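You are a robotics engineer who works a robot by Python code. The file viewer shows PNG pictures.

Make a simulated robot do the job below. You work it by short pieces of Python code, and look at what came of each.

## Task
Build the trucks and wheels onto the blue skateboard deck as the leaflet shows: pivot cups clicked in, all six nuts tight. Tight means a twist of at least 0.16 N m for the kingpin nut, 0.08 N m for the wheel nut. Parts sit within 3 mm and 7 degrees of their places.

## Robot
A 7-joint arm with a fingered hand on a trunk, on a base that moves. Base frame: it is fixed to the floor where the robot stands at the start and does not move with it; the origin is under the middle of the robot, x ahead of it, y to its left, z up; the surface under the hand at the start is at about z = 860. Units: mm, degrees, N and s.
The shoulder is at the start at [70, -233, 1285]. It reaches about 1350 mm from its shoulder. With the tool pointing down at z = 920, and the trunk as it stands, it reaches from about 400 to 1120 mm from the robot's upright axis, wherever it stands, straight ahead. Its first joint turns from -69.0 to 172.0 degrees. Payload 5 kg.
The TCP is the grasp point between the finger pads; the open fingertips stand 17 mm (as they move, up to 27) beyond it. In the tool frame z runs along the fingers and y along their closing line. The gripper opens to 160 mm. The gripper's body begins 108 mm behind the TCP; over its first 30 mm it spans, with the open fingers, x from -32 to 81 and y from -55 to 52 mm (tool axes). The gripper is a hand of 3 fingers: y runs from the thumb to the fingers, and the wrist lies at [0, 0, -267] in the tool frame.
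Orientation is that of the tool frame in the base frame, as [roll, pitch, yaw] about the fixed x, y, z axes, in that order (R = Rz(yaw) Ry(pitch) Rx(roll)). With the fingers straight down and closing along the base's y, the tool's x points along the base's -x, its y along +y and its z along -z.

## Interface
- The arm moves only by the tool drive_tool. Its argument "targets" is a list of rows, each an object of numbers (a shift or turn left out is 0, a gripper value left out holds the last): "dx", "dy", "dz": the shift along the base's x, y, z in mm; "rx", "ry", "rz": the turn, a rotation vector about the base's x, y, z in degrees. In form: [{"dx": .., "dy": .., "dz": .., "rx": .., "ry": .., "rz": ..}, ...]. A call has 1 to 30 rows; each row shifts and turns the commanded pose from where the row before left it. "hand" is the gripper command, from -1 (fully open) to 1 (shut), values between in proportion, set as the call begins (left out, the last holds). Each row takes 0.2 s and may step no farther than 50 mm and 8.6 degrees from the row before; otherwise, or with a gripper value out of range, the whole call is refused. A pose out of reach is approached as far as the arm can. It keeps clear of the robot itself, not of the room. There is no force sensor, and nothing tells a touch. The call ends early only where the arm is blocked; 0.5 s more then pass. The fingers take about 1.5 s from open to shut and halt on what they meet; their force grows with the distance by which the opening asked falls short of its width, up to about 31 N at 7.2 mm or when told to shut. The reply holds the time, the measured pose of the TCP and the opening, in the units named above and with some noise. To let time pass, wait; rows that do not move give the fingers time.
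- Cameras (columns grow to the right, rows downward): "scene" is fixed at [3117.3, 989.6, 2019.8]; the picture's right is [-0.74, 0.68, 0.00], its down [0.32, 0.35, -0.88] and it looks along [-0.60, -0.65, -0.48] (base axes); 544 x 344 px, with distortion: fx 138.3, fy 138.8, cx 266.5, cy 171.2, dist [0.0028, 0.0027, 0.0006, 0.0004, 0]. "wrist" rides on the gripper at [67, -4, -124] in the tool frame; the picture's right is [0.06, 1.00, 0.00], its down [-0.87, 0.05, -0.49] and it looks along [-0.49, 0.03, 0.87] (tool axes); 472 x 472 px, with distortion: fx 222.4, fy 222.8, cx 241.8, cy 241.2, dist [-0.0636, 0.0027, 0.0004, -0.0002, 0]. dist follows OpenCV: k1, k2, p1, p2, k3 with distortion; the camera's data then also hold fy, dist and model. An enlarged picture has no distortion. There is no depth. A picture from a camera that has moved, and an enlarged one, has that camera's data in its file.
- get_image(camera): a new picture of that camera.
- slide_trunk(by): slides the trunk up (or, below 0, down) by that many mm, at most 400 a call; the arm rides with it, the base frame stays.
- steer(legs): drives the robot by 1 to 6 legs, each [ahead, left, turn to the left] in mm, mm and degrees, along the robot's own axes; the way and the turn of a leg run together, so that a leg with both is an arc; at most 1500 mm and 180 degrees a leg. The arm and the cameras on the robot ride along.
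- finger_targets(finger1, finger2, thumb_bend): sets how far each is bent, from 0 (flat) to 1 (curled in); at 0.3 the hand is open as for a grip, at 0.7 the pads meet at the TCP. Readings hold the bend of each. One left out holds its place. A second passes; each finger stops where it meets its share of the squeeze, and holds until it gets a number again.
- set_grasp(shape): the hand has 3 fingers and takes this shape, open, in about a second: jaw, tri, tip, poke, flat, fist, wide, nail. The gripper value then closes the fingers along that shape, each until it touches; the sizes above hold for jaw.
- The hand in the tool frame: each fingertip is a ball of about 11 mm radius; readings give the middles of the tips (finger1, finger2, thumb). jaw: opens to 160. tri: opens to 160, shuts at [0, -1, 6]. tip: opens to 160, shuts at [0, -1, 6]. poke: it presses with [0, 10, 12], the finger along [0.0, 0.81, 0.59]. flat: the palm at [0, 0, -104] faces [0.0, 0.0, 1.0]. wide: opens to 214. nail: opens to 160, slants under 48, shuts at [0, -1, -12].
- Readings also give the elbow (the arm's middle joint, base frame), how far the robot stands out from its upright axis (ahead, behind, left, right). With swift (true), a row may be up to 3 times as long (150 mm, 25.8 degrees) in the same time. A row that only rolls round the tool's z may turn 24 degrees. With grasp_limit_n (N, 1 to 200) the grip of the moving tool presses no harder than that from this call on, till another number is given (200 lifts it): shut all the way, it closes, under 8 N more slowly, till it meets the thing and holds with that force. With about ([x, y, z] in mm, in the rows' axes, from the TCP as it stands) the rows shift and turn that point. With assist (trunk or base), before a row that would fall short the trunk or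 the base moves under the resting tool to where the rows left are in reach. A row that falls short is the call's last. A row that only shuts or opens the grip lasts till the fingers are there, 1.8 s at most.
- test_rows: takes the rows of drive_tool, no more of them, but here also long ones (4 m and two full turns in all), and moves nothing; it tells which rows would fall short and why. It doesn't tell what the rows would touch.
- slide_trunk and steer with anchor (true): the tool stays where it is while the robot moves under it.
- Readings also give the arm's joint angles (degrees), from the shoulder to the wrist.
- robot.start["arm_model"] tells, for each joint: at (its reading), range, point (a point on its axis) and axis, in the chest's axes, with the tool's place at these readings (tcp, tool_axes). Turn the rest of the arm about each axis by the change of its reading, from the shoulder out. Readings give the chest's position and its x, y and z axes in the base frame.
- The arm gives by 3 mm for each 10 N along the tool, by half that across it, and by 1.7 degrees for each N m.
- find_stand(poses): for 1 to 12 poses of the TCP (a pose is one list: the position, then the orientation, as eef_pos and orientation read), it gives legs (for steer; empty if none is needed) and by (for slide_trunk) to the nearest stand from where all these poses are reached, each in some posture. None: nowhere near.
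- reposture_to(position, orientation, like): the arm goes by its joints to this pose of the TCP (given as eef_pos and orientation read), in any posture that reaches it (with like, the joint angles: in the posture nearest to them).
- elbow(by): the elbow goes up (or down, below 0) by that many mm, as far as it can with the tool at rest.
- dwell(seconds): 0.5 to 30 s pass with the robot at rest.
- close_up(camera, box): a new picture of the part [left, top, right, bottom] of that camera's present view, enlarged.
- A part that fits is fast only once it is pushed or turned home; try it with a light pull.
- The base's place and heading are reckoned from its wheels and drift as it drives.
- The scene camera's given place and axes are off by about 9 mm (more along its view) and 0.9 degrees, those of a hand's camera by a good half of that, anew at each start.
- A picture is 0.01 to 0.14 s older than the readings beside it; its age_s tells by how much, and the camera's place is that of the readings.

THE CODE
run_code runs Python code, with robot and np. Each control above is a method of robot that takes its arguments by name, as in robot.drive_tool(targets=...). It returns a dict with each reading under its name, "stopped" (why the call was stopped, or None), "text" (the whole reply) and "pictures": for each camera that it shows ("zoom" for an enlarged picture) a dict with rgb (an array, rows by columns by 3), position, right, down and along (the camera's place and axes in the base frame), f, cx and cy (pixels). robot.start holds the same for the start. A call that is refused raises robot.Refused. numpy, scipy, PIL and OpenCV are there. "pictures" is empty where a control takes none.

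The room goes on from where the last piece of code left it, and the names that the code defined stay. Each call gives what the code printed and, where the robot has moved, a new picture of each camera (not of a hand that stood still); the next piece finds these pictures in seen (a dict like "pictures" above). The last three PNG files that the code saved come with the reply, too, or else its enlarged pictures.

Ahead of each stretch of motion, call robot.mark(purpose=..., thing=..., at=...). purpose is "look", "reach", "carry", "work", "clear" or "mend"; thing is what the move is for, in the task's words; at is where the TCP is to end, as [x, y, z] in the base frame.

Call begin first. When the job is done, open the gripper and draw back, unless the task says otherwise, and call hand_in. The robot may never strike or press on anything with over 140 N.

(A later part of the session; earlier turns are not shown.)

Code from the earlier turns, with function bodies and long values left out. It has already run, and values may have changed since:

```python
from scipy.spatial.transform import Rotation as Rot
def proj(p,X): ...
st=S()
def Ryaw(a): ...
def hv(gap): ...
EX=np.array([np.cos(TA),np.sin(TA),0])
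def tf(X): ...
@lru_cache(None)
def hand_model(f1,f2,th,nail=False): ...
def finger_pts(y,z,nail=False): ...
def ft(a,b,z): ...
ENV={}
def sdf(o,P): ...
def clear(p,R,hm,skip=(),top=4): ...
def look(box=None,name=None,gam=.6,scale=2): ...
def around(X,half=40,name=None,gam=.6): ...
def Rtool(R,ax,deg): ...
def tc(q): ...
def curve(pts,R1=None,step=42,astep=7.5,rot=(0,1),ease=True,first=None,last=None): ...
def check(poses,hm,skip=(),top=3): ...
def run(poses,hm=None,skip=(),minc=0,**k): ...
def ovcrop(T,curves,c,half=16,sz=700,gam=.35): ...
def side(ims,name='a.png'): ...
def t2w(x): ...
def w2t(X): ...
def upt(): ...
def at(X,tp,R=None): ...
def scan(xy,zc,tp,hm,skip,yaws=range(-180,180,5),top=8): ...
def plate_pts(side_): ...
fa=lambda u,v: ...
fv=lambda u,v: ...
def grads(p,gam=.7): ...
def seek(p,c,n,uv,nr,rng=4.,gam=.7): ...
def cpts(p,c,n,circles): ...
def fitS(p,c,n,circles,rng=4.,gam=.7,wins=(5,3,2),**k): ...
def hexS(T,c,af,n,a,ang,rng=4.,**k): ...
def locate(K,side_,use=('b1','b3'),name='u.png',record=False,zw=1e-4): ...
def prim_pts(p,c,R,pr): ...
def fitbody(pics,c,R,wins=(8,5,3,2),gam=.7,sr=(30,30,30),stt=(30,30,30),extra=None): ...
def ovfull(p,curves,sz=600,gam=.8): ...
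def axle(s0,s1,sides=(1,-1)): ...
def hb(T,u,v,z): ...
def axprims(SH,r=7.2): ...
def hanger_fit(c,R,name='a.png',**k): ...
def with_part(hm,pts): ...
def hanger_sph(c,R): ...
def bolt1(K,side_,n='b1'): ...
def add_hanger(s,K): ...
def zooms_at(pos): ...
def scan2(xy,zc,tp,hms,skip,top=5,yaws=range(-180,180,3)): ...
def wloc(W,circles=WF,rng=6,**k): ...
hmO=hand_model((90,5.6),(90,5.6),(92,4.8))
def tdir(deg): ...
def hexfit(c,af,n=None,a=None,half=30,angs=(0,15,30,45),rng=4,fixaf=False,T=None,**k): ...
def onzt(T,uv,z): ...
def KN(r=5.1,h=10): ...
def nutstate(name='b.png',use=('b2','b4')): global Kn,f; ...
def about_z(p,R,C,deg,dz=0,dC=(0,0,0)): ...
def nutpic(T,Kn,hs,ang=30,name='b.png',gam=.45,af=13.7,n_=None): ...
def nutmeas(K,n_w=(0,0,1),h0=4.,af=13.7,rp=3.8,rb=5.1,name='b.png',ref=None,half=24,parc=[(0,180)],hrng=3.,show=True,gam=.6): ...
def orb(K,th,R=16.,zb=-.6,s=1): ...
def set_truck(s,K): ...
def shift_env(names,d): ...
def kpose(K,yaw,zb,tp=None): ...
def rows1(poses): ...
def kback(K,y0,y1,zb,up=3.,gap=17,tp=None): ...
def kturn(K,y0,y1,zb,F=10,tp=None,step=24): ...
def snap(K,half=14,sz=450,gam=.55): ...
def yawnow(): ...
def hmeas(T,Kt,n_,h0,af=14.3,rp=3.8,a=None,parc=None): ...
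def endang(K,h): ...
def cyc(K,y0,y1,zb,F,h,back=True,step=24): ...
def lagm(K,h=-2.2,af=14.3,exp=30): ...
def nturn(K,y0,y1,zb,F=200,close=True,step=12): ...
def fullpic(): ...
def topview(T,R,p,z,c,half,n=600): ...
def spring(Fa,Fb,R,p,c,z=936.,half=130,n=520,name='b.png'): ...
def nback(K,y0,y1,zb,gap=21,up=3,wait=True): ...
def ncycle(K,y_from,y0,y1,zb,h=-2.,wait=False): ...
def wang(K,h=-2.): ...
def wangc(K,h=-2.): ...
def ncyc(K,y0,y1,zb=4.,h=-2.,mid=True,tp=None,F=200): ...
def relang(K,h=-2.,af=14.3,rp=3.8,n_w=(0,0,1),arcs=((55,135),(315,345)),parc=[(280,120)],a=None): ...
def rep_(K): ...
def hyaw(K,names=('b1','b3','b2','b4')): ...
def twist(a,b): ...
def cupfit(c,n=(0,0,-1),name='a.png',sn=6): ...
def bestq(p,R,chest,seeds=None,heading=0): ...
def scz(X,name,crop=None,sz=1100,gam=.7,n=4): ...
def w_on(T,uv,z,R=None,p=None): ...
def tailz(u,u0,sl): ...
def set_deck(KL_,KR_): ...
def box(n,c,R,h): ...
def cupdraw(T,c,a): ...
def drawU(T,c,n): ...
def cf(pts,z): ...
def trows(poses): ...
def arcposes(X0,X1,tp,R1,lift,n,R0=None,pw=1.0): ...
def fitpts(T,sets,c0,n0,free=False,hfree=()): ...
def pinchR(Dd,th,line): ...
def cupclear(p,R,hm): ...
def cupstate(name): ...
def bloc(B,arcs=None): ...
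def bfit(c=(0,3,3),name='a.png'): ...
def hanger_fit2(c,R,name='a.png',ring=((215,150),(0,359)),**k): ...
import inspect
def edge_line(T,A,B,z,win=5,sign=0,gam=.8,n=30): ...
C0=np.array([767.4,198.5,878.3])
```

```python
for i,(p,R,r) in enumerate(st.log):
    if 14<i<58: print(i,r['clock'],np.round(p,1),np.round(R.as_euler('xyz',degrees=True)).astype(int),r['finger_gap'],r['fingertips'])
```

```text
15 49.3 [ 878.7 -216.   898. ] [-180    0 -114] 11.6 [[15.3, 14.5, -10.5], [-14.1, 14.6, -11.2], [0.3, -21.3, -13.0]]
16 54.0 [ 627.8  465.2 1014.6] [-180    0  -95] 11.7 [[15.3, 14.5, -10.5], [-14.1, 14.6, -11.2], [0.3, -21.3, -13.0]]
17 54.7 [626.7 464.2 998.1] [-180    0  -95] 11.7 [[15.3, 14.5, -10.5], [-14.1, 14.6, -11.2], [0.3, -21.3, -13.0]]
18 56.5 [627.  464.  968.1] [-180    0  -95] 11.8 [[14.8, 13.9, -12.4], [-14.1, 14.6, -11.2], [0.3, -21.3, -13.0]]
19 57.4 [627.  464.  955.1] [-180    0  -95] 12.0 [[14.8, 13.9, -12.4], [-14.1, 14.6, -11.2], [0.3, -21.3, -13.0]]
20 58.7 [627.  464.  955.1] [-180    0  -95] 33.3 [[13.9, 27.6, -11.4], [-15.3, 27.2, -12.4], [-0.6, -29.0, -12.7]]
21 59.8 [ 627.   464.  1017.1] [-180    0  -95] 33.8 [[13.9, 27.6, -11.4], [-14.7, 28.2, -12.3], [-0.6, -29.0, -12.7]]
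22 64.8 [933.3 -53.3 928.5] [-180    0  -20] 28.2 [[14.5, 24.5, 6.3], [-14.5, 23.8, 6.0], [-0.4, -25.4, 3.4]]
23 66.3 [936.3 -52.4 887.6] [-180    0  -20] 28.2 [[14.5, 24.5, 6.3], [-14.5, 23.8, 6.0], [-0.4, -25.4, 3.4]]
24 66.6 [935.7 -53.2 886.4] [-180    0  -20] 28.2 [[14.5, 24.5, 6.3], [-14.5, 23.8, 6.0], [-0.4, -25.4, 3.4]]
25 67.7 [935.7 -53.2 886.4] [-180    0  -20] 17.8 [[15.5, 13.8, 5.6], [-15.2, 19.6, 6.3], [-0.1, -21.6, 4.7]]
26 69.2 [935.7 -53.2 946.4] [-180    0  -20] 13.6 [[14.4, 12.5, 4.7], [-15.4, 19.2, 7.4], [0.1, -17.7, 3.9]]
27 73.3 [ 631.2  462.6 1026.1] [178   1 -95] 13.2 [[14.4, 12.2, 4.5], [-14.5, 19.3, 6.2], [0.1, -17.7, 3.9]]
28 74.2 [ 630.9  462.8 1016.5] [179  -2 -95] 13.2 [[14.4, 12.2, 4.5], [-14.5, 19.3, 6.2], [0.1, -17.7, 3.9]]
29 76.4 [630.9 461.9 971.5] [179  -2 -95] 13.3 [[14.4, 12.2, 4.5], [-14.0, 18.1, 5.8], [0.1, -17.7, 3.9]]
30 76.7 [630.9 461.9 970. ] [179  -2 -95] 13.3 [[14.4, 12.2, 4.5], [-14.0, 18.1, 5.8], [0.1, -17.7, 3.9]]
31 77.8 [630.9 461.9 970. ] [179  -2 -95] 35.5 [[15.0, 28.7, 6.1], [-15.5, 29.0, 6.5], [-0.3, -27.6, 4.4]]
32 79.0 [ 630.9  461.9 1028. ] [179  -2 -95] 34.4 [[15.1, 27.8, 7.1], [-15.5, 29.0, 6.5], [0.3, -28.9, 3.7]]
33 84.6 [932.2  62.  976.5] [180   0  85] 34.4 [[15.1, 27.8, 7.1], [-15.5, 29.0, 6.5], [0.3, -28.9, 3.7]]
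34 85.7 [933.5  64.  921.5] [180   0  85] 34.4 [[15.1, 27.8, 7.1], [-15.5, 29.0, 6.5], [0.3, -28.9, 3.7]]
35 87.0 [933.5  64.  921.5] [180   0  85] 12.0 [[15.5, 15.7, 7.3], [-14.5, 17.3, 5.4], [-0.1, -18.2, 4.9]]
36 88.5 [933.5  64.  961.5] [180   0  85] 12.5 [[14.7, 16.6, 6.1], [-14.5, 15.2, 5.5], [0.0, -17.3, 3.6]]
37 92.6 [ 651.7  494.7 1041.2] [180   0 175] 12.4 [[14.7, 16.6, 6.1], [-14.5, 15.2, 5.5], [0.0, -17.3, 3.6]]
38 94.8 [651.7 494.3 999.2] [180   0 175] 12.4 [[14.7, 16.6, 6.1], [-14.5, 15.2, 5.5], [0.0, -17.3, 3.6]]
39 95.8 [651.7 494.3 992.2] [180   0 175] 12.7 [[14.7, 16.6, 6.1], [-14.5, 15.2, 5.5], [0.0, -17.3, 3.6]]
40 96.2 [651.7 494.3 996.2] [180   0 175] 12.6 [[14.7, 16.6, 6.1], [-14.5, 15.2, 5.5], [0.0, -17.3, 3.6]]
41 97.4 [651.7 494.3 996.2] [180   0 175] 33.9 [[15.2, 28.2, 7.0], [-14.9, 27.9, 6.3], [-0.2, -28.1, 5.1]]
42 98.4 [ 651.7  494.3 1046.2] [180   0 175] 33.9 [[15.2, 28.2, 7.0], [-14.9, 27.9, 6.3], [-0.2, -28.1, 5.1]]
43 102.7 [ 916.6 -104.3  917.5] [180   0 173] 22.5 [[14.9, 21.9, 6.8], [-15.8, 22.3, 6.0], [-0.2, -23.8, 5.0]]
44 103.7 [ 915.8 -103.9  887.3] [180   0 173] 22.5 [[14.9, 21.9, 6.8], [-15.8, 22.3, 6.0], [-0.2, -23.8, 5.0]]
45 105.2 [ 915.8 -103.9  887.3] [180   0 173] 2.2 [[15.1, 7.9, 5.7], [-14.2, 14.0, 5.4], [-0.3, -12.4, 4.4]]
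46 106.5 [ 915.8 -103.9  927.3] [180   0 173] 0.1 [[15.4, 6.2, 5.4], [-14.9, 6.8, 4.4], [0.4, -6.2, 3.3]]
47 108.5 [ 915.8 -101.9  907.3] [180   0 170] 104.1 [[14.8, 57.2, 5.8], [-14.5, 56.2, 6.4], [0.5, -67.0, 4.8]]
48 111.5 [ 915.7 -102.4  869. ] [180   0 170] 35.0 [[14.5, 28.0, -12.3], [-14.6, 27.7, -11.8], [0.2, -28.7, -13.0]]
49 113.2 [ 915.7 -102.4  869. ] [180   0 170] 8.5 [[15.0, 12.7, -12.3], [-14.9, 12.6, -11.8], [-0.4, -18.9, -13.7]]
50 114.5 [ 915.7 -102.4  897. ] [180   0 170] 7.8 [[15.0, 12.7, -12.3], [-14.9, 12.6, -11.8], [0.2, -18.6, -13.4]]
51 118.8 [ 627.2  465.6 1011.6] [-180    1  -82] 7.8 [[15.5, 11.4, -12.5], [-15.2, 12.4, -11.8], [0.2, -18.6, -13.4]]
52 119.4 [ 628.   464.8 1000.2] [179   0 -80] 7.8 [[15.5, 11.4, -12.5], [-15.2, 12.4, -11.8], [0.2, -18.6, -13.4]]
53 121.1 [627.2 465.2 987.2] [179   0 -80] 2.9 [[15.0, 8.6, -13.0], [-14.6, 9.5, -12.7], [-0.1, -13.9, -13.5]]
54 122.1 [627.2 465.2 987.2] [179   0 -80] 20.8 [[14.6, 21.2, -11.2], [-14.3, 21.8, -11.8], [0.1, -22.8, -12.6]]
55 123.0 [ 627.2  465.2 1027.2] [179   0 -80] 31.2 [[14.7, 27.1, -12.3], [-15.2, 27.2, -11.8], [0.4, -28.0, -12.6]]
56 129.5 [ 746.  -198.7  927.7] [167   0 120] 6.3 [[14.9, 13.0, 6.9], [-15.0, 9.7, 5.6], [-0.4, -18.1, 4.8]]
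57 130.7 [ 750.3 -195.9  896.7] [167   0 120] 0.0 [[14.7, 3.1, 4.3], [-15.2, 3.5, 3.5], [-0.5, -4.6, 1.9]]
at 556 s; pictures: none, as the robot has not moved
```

```python
hmC=hand_model((23,-12.3),(23,-12.3),(25,-13),True)
sub={k:ENV[k] for k in('wallL','wallN','wheelA','wheelB','peg3','peg4','peg4s','wnutB','wnutD','deck','easel')}
def clr_sub(p,R,hm,sub):
    P=R.apply(hm[1][:,:3])+p;return min((round(float((sdf(o,P)-hm[1][:,3]).min()),1),n) for n,o in sub.items())
for b in (265,258,252,246,240,232,224,216):
    row=[]
    for a in (750,757,764,771,778,785,792,800,808):
        X=ft(a,b,870.);best=max((clr_sub(X,Ryaw(y),hmC,sub)[0],y) for y in range(-180,180,5));row.append('%5.1f@%4d'%best)
    print(b,' '.join(row))
print({k:np.round(tf(np.r_[ENV[k][1],0])[:2],1) for k in('wheelA','wheelB','peg3','peg4','wnutB','wnutD','wnutC')})
```

```text
265  -9.8@ 140  -6.1@-120  -4.8@  85  -3.8@  85  -3.3@  85  -1.2@  90   1.1@ 100   1.1@ 100  -0.8@ 100
258  -8.4@ 150  -6.9@ 135  -3.9@-115  -2.6@-120  -0.6@  85   3.6@  85   5.1@  90   3.1@  95  -0.4@  95
252  -6.5@ 155  -5.5@ -65  -3.6@ -70  -2.9@-110  -0.6@  85   3.4@  90   2.1@-110  -0.2@-110  -1.9@-115
246  -5.6@ -45  -4.2@ -55  -2.8@ -65  -2.6@ -95  -0.6@  85   2.6@-100   2.0@-100  -0.5@-100  -1.7@-105
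240  -3.6@ -40  -3.2@ -50  -2.4@ -55  -1.5@ -60  -0.6@  85   3.4@  60   3.6@  60  -0.2@  60  -1.9@ -90
232  -2.1@ -35  -1.2@ -40  -0.5@ -50  -1.1@ -65  -1.1@ -75  -1.5@ -85  -0.6@  50   0.7@  45  -1.1@  45
224   1.6@ -25  -1.2@ -35  -4.2@ -45  -5.5@ -60  -6.8@ -75  -6.7@ -90  -6.0@-105  -2.8@  35  -2.0@  20
216  -0.1@ -20  -5.0@ -30  -8.0@ 115  -9.6@ 100 -10.7@  80 -10.6@  60  -9.3@  40  -6.6@  25  -2.7@  15
{'wheelA': array([812.2, 102.2]), 'wheelB': array([781. , 197.5]), 'peg3': array([834. , 186.2]), 'peg4': array([833.5, 241.7]), 'wnutB': array([797.5, 275.3]), 'wnutD': array([853.2, 195.1]), 'wnutC': array([859.7, 139.5])}
at 556 s; pictures: none, as the robot has not moved
```

```python
def simpush(path,c0,d=19.5,mu=.9,k=.5):
    c=np.array(c0,float);out=[]
    for A,B in zip(path[:-1],path[1:]):
        A=np.array(A,float);B=np.array(B,float)
        for u in np.linspace(0,1,80)[1:]:
            P=A+(B-A)*u;v=(B-A)/79;e=c-P;L=np.linalg.norm(e)
            if L<d:
                n=e/L;t=np.array([-n[1],n[0]]);vn=d-L;c=c+n*vn+t*np.clip(k*(v@t),-mu*vn,mu*vn)
        out.append((np.round(c,1).tolist(),round(float(np.degrees(np.arctan2(*(c-B)[::-1]))))))
    return out
for path in ([(732.8,276),(734.5,269),(738,261),(750,256),(768,252)],[(732.8,276),(733.5,270),(734.5,262),(738,258),(752,255),(768,252)]):
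    for mu in(.3,.9): print(mu,simpush(path,(747.2,264.6),mu=mu))
tpT=np.array([0,-92,5.])
for yaw in(-120,-110,-100,-90):
  for tl in(8,):
    R=Rtool(Ryaw(yaw),[1,0,0],-tl)
    if R.apply([0,1,0])[2]<0: R=Rtool(Ryaw(yaw),[1,0,0],tl)
    print(yaw,tl,[ (clear(at(ft(a,b,z),tpT,R),R,hmO,['coneB','floor','bench'],2)) for a,b,z in((733,275.7,885),(738,259,881),(768,252,881))],trows([(at(ft(733,276,960),tpT,R),R),(at(ft(733,276,885),tpT,R),R)])[:90],bestq(at(ft(733,276,885),tpT,R),R,np.array(st.last['chest']['position']) if isinstance(st.last.get('chest'),dict) else np.array([4.7,246.3,1414])))
```

```text
0.3 [([751.6, 259.6], -29), ([756.7, 255.4], -17), ([768.9, 251.2], -14), ([786.8, 246.8], -16)]
0.9 [([751.2, 258.9], -31), ([755.9, 253.3], -23), ([767.9, 248.2], -24), ([784.9, 242.2], -30)]
0.3 [([750.7, 260.8], -28), ([753.7, 258.5], -10), ([757.5, 256.8], -3), ([771.5, 255.1], 0), ([787.4, 254.0], 6)]
0.9 [([750.1, 259.7], -32), ([752.6, 254.7], -22), ([756.5, 251.9], -18), ([770.2, 248.1], -21), ([785.5, 243.4], -26)]
-120 8 [[(1.2, 'wallL', 'th2'), (1.2, 'wallN', 'th2')], [(-1.3, 'post1', 'f22'), (6.0, 'wallN', 'th2')], [(15.2, 'post1', 'f22'), (15.6, 'post2', 'f12')]] would fall short: row 1, 2 (row 1: joint 5, 7 at its end (1 is at the shoulder); short by  (5.1, [100, 17, -128, 90, -57, 2, -167])
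-110 8 [[(1.2, 'wallL', 'th2'), (1.2, 'wallN', 'th2')], [(6.0, 'wallN', 'th2'), (17.2, 'post1', 'f22')], [(16.2, 'post2', 'f22'), (16.2, 'wheelB', 'th1')]] would fall short: row 1 (row 1: joint 5, 7 at its end (1 is at the shoulder); short by 4.0 (0.0, [105, 12, -137, 91, -47, 7, -172])
-100 8 [[(1.2, 'wallL', 'th2'), (1.2, 'wallN', 'th2')], [(6.0, 'wallN', 'th2'), (17.7, 'wallL', 'th2')], [(16.7, 'wheelB', 'th1'), (19.7, 'wnutB', 'th2')]] every row is in reach
fingertips at the last pose, as now bent (base frame): [[873.0, 205. (6.1, [89, 21, -109, 87, -69, -7, 166])
-90 8 [[(-7.6, 'easel', 'f11'), (1.2, 'wallL', 'th2')], [(6.0, 'wallN', 'th2'), (7.4, 'easel', 'f10')], [(12.3, 'wallL', 'f12'), (15.4, 'easel', 'f10')]] every row is in reach
fingertips at the last pose, as now bent (base frame): [[872.0, 225. (15.7, [89, 20, -109, 87, -68, -7, 156])
at 556 s; pictures: scene, wrist
```

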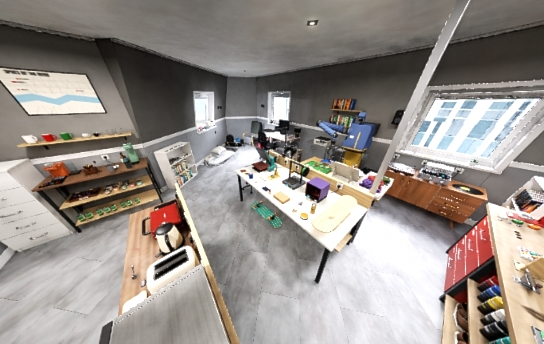

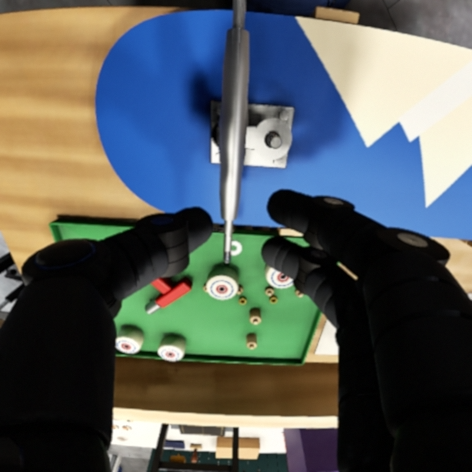

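```python
Rp=Rtool(Ryaw(-100),[1,0,0],-8)
if Rp.apply([0,1,0])[2]<0: Rp=Rtool(Ryaw(-100),[1,0,0],8)
pA=at(ft(736,272,917),tpT,Rp);print(pA)
robot.mark(purpose='reach',thing='yellow cone bushing',at=[float(x) for x in at(ft(733,275.7,885),tpT,Rp)])
ps=curve([[730,120,1050],[820,185,985],pA],Rp,rot=(0,.85))
print(check(ps,hmO))
run(ps,hmO,minc=8,hand=-1)
q=around(ft(747,264,875),60,'a.png',.7)
```

```text
[845.94 191.12 934.76]
[(24.2, 'easel', 'f11', 14), (26.2, 'coneB', 'th2', 14), (26.3, 'wallN', 'th2', 14)]
clear [(24.2, 'easel', 'f11', 14), (26.2, 'coneB', 'th2', 14), (26.3, 'wallN', 'th2', 14)] 15
t 559.8 cmd [845.94 191.12 934.76] meas-cmd [-0.65 -1.5   1.36] rot [ 0.17 -0.05 -0.21] gap 159.5 q [94, 21, -112, 90, -68, -4, 169]
at 560 s; pictures: scene, wrist, a.png
```

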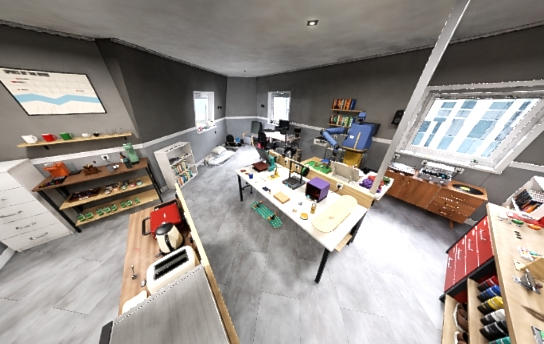

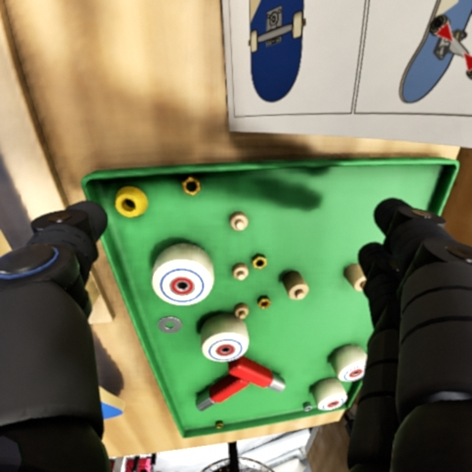

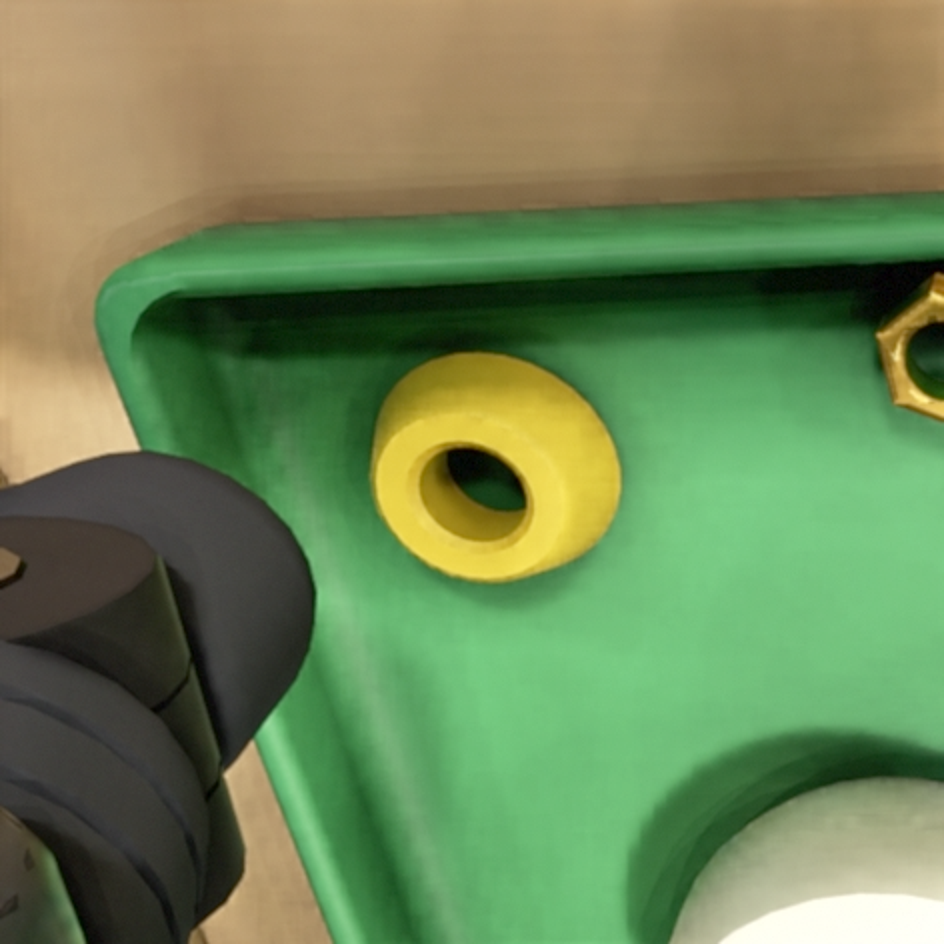

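```python
T=tc(q)
def conefit(X,name='a.png',rng=5,half=45,circ_=None,free=False):
    q=around(X,half);T=tc(q)
    f=fitS(T,w2t(X),upt(),circ_ or [(6.05,0,None,0),(9.0,0,[(60,200)],0),(12.5,-9.8,[(250,10)],0)],rng=rng,free=free,sz=.5)
    if name: side([ovcrop(T,f['curves'],f['c'],22,700,.7)],name)
    W=t2w(f['c']);print('cone',W,tf(W),round(f['res'],2));return W
for uv in ((300,293),(600,276),(850,263),(135,350),(280,735),(365,900)): print(uv,tf(w_on(T,np.array(uv)/2,883.)))
Cn=conefit(ft(747.2,264.6,877.8))
q=look([60,130,300,370],'b.png',.7);T=tc(q)
```

```text
(300, 293) [738.39 288.31 883.  ]
(600, 276) [765.65 288.58 883.  ]
(850, 263) [789.16 288.7  883.  ]
(135, 350) [722.27 283.78 883.  ]
(280, 735) [722.16 242.23 883.  ]
(365, 900) [724.49 220.53 883.  ]
cone [767.22 200.07 879.72] [746.86 266.18 879.72] 0.27
at 560 s; pictures: a.png, b.png
```

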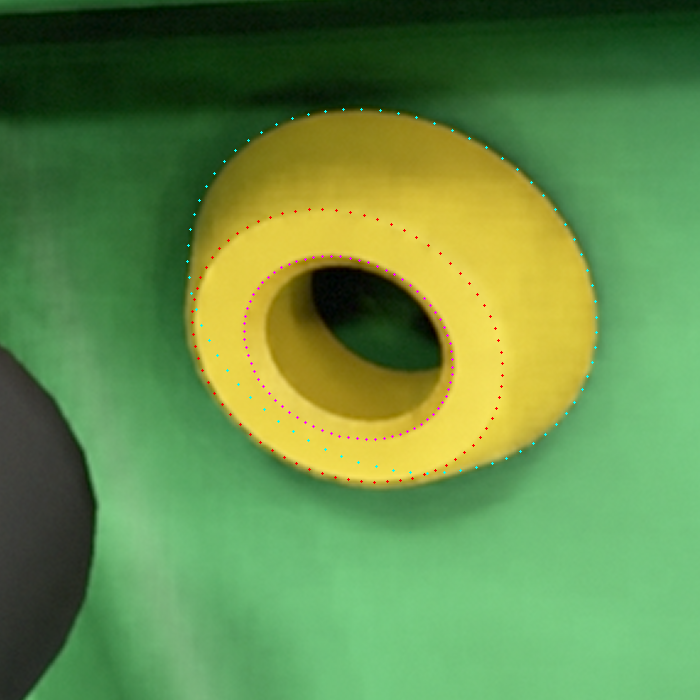

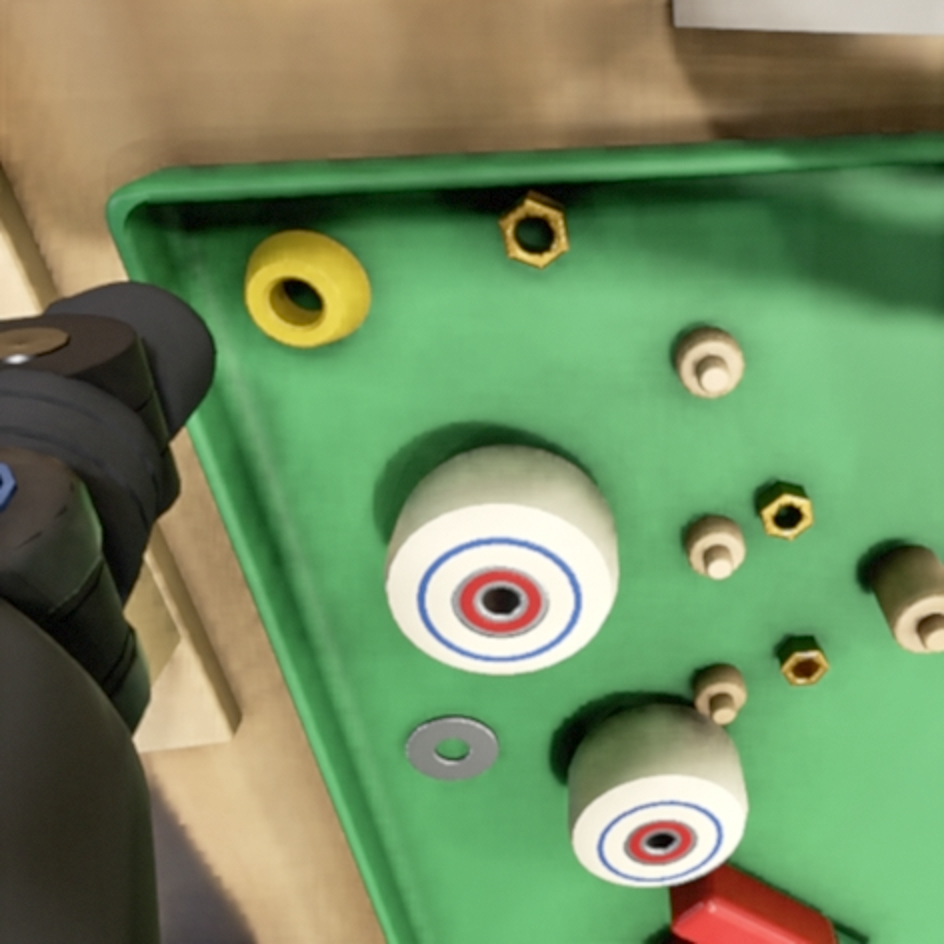

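```python
print(st.last['fingertips']);tpT=np.array([0,-91.7,5.])
robot.mark(purpose='work',thing='yellow cone bushing',at=[float(x) for x in at(ft(769,252,881.5),tpT,Rp)])
pts=[(735,275.5,901),(734.2,276.3,891),(734.2,276.3,886),(734.6,271,883.5),(735.3,265,881.8),(737,260.5,881.3),(742,258,881.3),(748,256.5,881.3),(753,255.5,881.3)]
run([(at(ft(*p),tpT,Rp),Rp) for p in pts],hmO,skip=['coneB','floor','bench'],minc=.5)
print(st.last['fingertips'])
q=around(ft(770,252,875),60,'b.png',.7)
```

```text
[[14.8, 91.5, 5.8], [-15.3, 91.0, 6.6], [0.4, -92.6, 4.7]]
clear [(0.8, 'wallL', 'th2', 2), (2.2, 'wallN', 'th2', 3), (16.7, 'easel', 'f10', 2)] 9
t 562.0 cmd [861.15 173.25 899.01] meas-cmd [-1.02 -1.28  0.87] rot [ 0.1  -0.02 -0.29] gap 159.5 q [92, 22, -113, 86, -66, -5, 165] 
[[14.8, 91.5, 5.8], [-15.3, 91.0, 6.6], [0.4, -92.6, 4.7]]
at 562 s; pictures: scene, wrist, b.png
```

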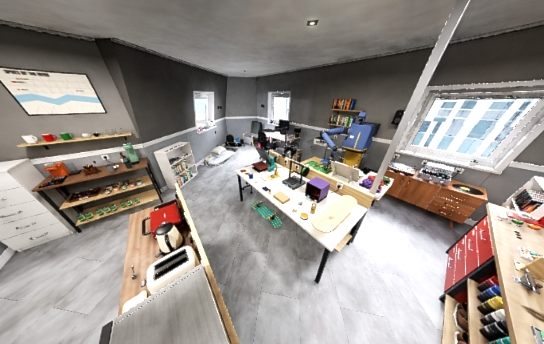

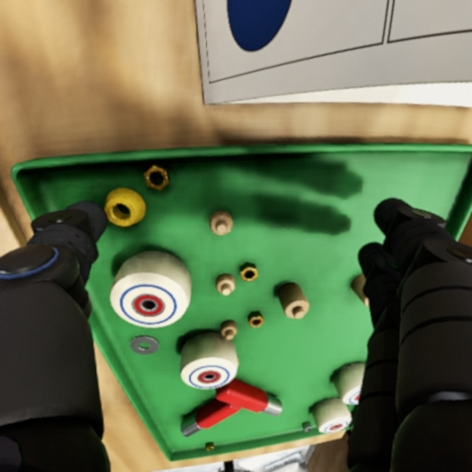

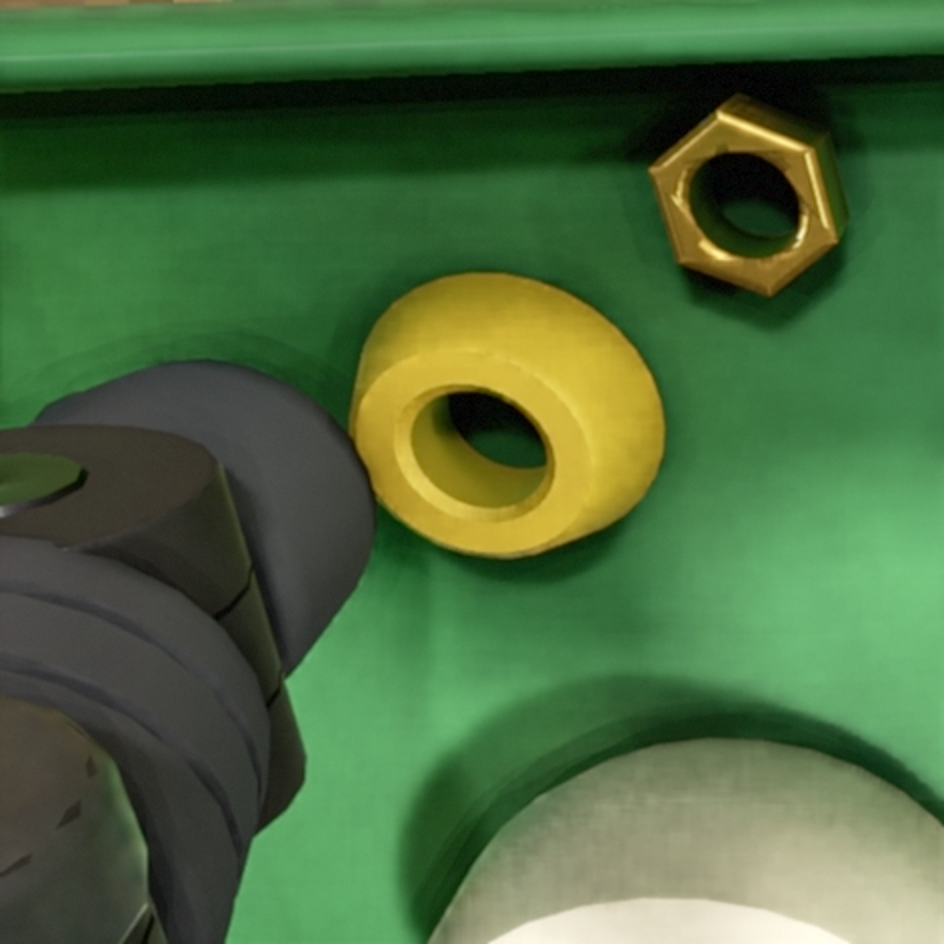

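```python
Cn=conefit(ft(772,255,878),None)
print('thumb',tf(t2w(tpT)))
q=around(ft(797.5,275,876),40);T=tc(q)
def nutfit(X,af=12.7,name='u.png',rng=4,half=35):
    q=around(X,half);T=tc(q);best=None
    for an in range(0,60,10):
        try: g=hexS(T,w2t(X),af,upt(),st.R.inv().apply(EX),an,rng=rng,wins=(6,3,2),fixaf=True)
        except Exception: g=None
        if g is not None and (best is None or g['sc']>best['sc']): best=g
    g=best;W=t2w(g['c']);print('nut',W,tf(W),'ang',round(g['ang'],1),g['sc'])
    if name: side([ovcrop(T,g['curves'],g['c'],14,600,.7)],name)
    return W,g['ang']
nutfit(ft(797.5,275,876))
q=around(ft(781,197.5,901),60);T=tc(q);f=fitS(T,w2t(ft(781,197.5,901)),upt(),[(4.5,0,None,0)],free=False,sz=.3);print('wheelB',tf(t2w(f['c'])),f['res'])
side([ovcrop(T,f['curves'],f['c'],30,700,.8)])
```

```text
cone [791.83 190.04 880.35] [772.26 258.33 880.35] 0.44
thumb [753.  255.5 881.3]
nut [817.77 205.64 876.  ] [796.74 276.13 876.  ] ang 3.9 35
wheelB [777.6  193.04 893.45] 0.47899103332505416
at 562 s; pictures: u.png, a.png
```

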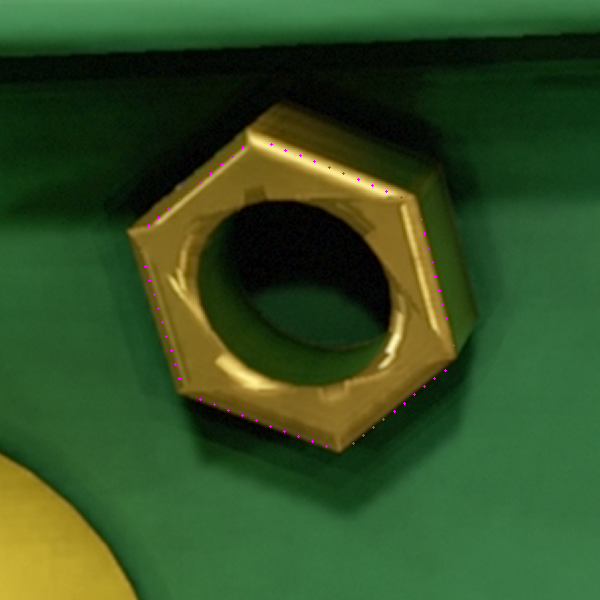

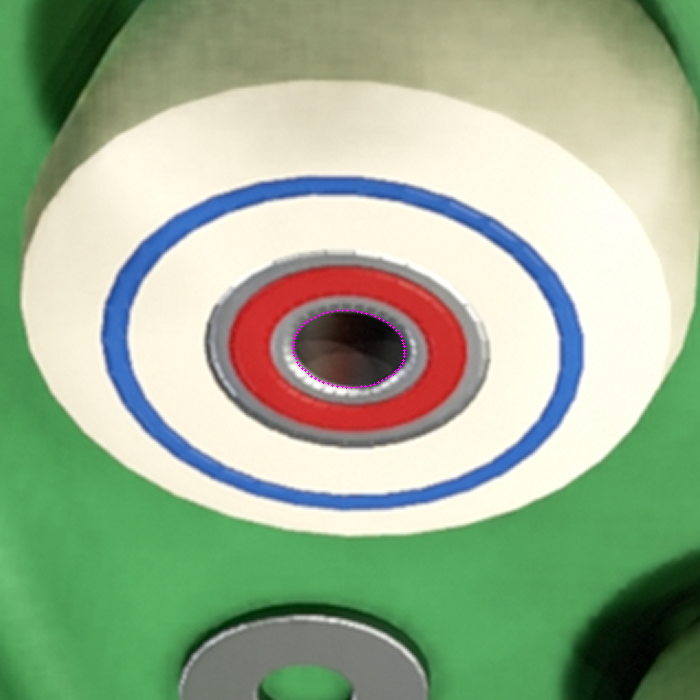

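```python
f=fitS(T,w2t(ft(781,197.5,901)),upt(),[(4.5,0,None,0)],free=False,sz=.001);W=w_on(T,proj(T,f['c']),901.);print('wheelB',tf(W))
Cn=w_on(T,proj(T,w2t(Cn)),878.5);print(tf(Cn))
for b in (256,253,250,247,244,241):
    row=[]
    for a in (782,785,788,791,794,797):
        X=ft(a,b,869.5);best=max((clr_sub(X,Ryaw(y),hmC,sub),y) for y in range(-106,-84,2));row.append('%5.1f %6s@%4d'%(*best[0],best[1]))
    print(b,' '.join(row))
for path in ([(753,255.5),(753,260),(755.5,265),(763,262),(771,257.5)],[(753,255.5),(753,260),(755.5,265.5),(763,261),(771,256.5)]):
    for mu in(.1,.3,.9): print(mu,simpush(path,tf(Cn)[:2],d=20,mu=mu))
```

```text
wheelB [781.09 200.55 901.  ]
[771.46 257.64 878.5 ]
256  -3.0  wnutB@-106  -1.1  wnutB@-106  -0.0  peg4s@-106  -1.1  peg4s@-106  -2.2  peg4s@-106  -3.3  peg4s@-106
253  -1.2  wnutB@-106   0.5  wnutB@-106   1.6  peg4s@-106   0.6  peg4s@-106  -0.5  peg4s@-106  -1.5  peg4s@-106
250   0.9  wnutB@-106   2.5  wnutB@-106   2.8  peg4s@-106   2.3   peg4@-106   1.3   peg4@-106   0.2   peg4@-106
247   0.7 wheelB@-102   2.5 wheelB@-102   2.9   peg4@-102   2.2   peg4@-102   1.2   peg4@-102   0.4   peg4@-104
244   1.0  wallN@ -96   2.5  peg4s@ -96   2.9   peg4@ -98   2.1   peg4@ -98   1.2   peg4@ -98   0.4   peg4@ -98
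241   1.2  peg4s@ -90   2.3  peg4s@ -92   3.0   peg4@ -94   2.1   peg4@ -94   1.3   peg4@ -94   0.6   peg4@ -94
0.1 [([773.0, 257.8], -6), ([774.1, 257.7], -21), ([781.6, 254.7], -21), ([789.9, 250.9], -19)]
0.3 [([773.0, 257.9], -6), ([774.2, 258.0], -21), ([781.8, 255.0], -20), ([790.0, 251.3], -18)]
0.9 [([773.0, 258.0], -6), ([774.5, 258.9], -18), ([782.1, 256.2], -17), ([790.4, 252.7], -14)]
0.1 [([773.0, 257.8], -6), ([773.9, 257.7], -23), ([781.7, 253.9], -21), ([789.9, 250.1], -19)]
0.3 [([773.0, 257.9], -6), ([774.0, 257.9], -22), ([781.8, 254.1], -20), ([790.1, 250.4], -18)]
0.9 [([773.0, 258.0], -6), ([774.3, 258.7], -20), ([782.1, 255.1], -17), ([790.4, 251.7], -14)]
at 562 s; pictures: none, as the robot has not moved
```

```python
ENV['wheelB']=('cyl',ft(781,200,0)[:2],27,868.5,901);ENV['wnutB']=('cyl',ft(796.7,276.1,0)[:2],7.3,868.5,876.5)
pts=[(752.6,260,881.3),(754.5,265.3,881.3),(759,263,881.3),(764.5,259.5,881.3),(769.3,256.5,881.3),(767,257.5,889)]
Rc=Ryaw(-103)
ps=[(at(ft(*p),tpT,Rp),Rp) for p in pts]
p0=ps[-1][0];pH=ft(788,249.5,912)
for u,z in((.08,12),(.3,18),(.6,14),(.86,6),(1,0)):
    R_=Rot.from_rotvec((Rc*Rp.inv()).as_rotvec()*min(1,u*1.1))*Rp;ps.append((p0+(pH-p0)*u+[0,0,z],R_))
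robot.mark(purpose='work',thing='yellow cone bushing',at=[float(x) for x in pH])
print(check(ps,hmO,['coneB','floor','bench'],5))
```

```text
[(5.0, 'deck', 'th2', 10), (11.4, 'wallL', 'th2', 1), (16.1, 'wnutB', 'th2', 4), (18.5, 'wheelB', 'th1', 4), (19.1, 'wallN', 'th2', 9)]
at 562 s; pictures: none, as the robot has not moved
```

```python
ps=ps[:6];pH=ft(802,249.5,912)
for u,z in((.08,12),(.3,18),(.6,14),(.86,6),(1,0)):
    R_=Rot.from_rotvec((Rc*Rp.inv()).as_rotvec()*min(1,u*1.1))*Rp;ps.append((p0+(pH-p0)*u+[0,0,z],R_))
run(ps,hmO,['coneB','floor','bench'],minc=8)
r=robot.set_grasp(shape='nail');st.last=r;print(r['fingertips'])
Cn=conefit(ft(788,250,878.5),'a.png')
```

```text
clear [(11.4, 'wallL', 'th2', 1), (14.0, 'wallN', 'th2', 10), (16.1, 'wnutB', 'th2', 4)] 11
t 564.6 cmd [820.69 178.65 912.  ] meas-cmd [-0.09 -0.33  0.09] rot [ 0.37 -0.43 -0.5 ] gap 159.5 q [92, 22, -111, 87, -69, 2, 169] 
[[14.8, 91.5, 5.8], [-15.3, 91.0, 6.6], [0.4, -92.6, 4.7]]
cone [805.36 182.15 879.92] [786.42 251.65 879.92] 0.37
at 565 s; pictures: scene, wrist, a.png
```

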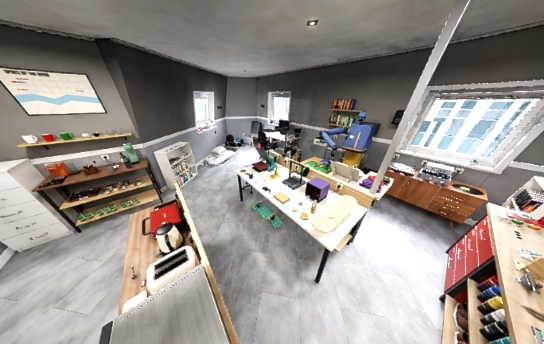

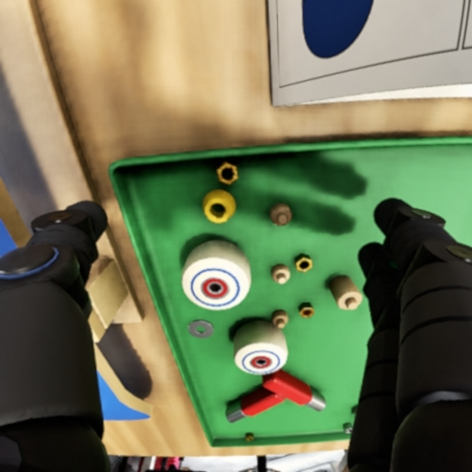

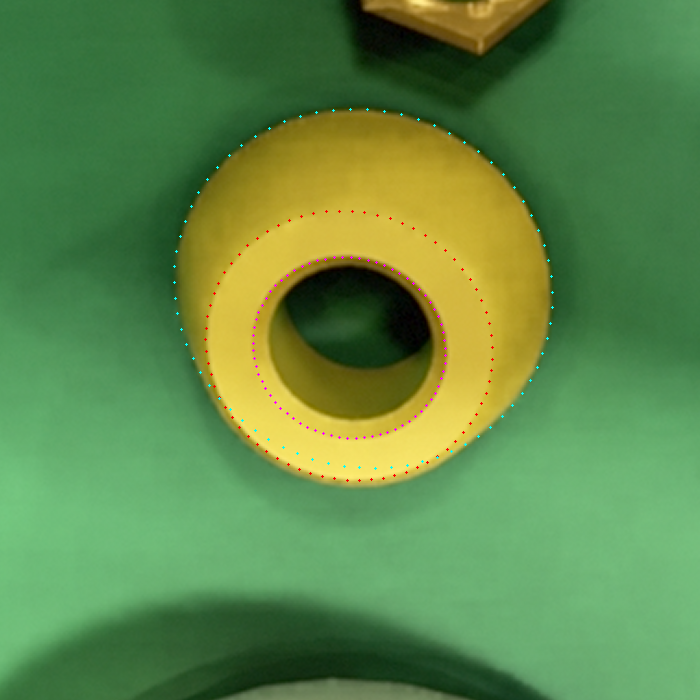

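```python
q=around(ft(833.5,241.7,876),40,'b.png',.8);T=tc(q)
f=fitS(T,w2t(ft(833.5,241.7,876.5)),upt(),[(8,0,[(20,160)],0)],free=False,sz=.001,rng=3);print('peg',tf(w_on(T,proj(T,f['c']),876.5)),f['res']);side([ovcrop(T,f['curves'],f['c'],20,600,.8)])
nutfit(ft(797,276,876),name=None)
Cn=w_on(T,proj(T,w2t(Cn)),878.5);print(tf(Cn))
for y in range(-106,-96,2):
    R=Ryaw(y);print(y,clear(at(np.r_[Cn[:2],869.5],[0,-.6,0],R),R,hmC,['coneB','floor','bench'],4))
```

```text
peg [832.07 243.27 876.5 ] 0.3598486875975606
nut [816.53 205.69 876.  ] [795.5  276.07 876.  ] ang 4.8 56
[786.21 251.11 878.5 ]
-106 [(2.8, 'wheelB', 'f22'), (3.4, 'peg4', 'f22'), (3.4, 'peg4s', 'f21'), (4.1, 'wnutB', 'f12')]
-104 [(2.2, 'peg4s', 'f22'), (2.6, 'peg4', 'f22'), (3.3, 'wnutB', 'f12'), (3.8, 'wheelB', 'f22')]
-102 [(1.0, 'peg4s', 'f22'), (1.9, 'peg4', 'f22'), (2.4, 'wnutB', 'f12'), (4.8, 'wheelB', 'f22')]
-100 [(0.0, 'peg4s', 'f22'), (1.3, 'peg4', 'f22'), (1.6, 'wnutB', 'f12'), (5.0, 'wallN', 'th1')]
-98 [(-0.9, 'peg4s', 'f22'), (0.7, 'peg4', 'f22'), (0.8, 'wnutB', 'f12'), (4.9, 'wallN', 'th1')]
at 565 s; pictures: b.png, a.png
```

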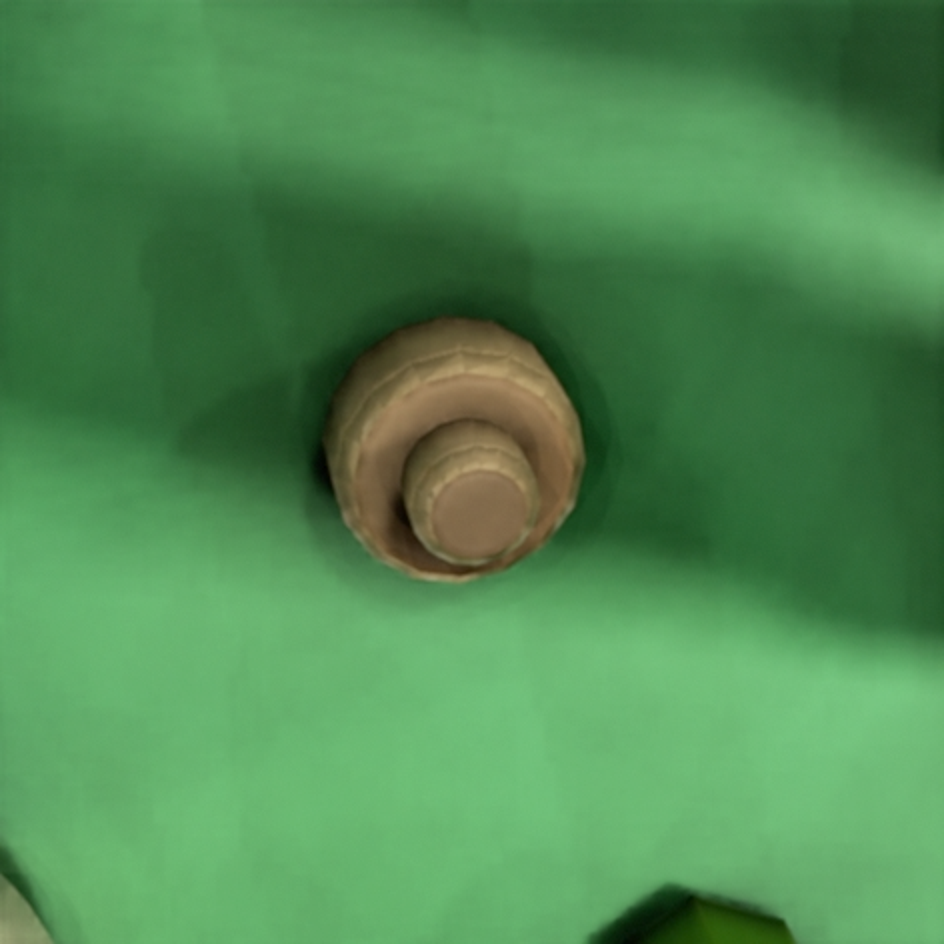

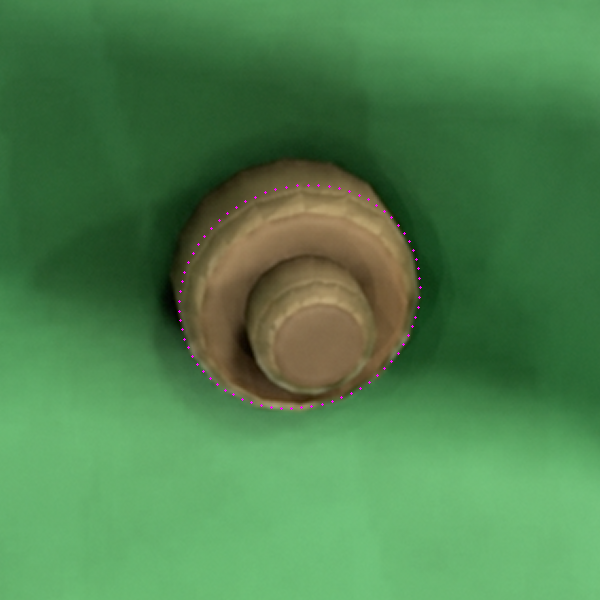

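```python
shift_env(['peg4','peg4s'],ft(-1.4,1.5,0))
Rc=Ryaw(-104.5);pG=at(np.r_[Cn[:2],869.3],[0,-.6,0],Rc)
robot.mark(purpose='reach',thing='yellow cone bushing',at=[float(x) for x in pG])
p0=st.p.copy();p1=pG+[0,0,24]
run([(p0+(p1-p0)*u,Rc) for u in(.05,.15,.35,.6,.85,1)],hmC,['coneB','floor','bench'],minc=2,hand=hv(26))
print(st.last['fingertips'])
C2=conefit(Cn,'a.png',half=35);C2=w_on(tc(look()),proj(tc(look()),w2t(C2)),878.5);print(C2-Cn)
```

```text
clear [(4.3, 'wheelB', 'f22', 5), (21.1, 'wnutB', 'f12', 5), (22.1, 'peg4s', 'f22', 5)] 6
t 567.1 cmd [805.69 181.48 893.3 ] meas-cmd [ 0.14 -0.1   2.73] rot [ 0.31  0.35 -0.28] gap 80.5 q [90, 22, -111, 88, -69, 1, 170] 
[[15.9, 38.2, -3.7], [-14.7, 41.1, 0.5], [-0.5, -64.3, 5.5]]
cone [808.43 175.91 877.95] [790.02 245.7  877.95] 0.83
[ 3.36 -5.46  0.  ]
at 569 s; pictures: scene, wrist, a.png
```

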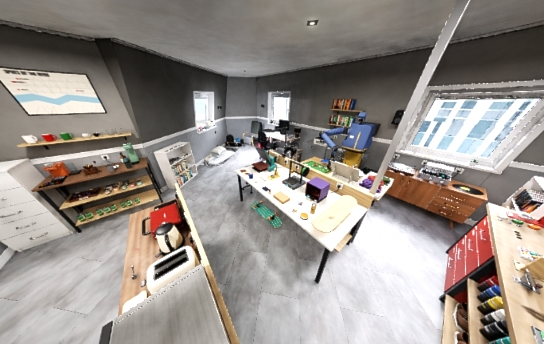

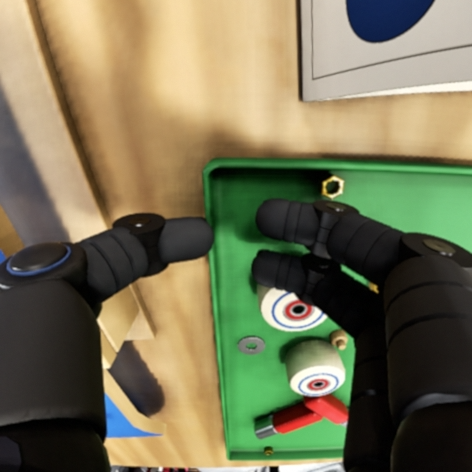

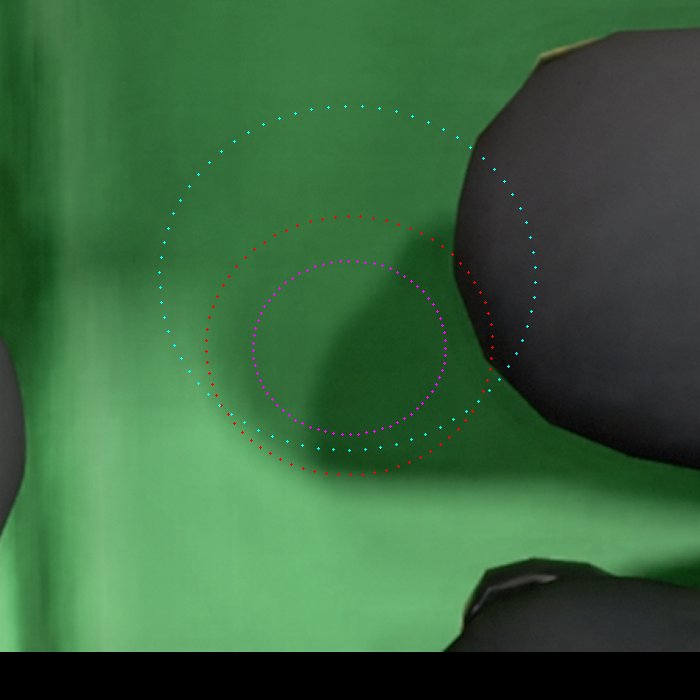

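```python
q=look([0,0,472,472],'a.png',.7,2);T=tc(q);print(st.m-st.p,(st.mR*st.R.inv()).as_rotvec(degrees=True))
q=look([180,130,400,350],'b.png',.6,2);T2=tc(q)
r=robot.dwell(seconds=.5) if False else None
for uv in ((216,180),(224,330),(230,450),(230,169),(330,171),(460,174)): print(uv,tf(w_on(T,uv,883.)))
```

```text
[-0.92 -0.67  0.16] [ 0.23  0.1  -0.3 ]
(216, 180) [773.64 290.05 883.  ]
(224, 330) [755.91 133.74 883.  ]
(230, 450) [ 708.23 -278.69  883.  ]
(230, 169) [783.91 295.97 883.  ]
(330, 171) [849.08 288.51 883.  ]
(460, 174) [934.75 278.46 883.  ]
at 569 s; pictures: a.png, b.png
```

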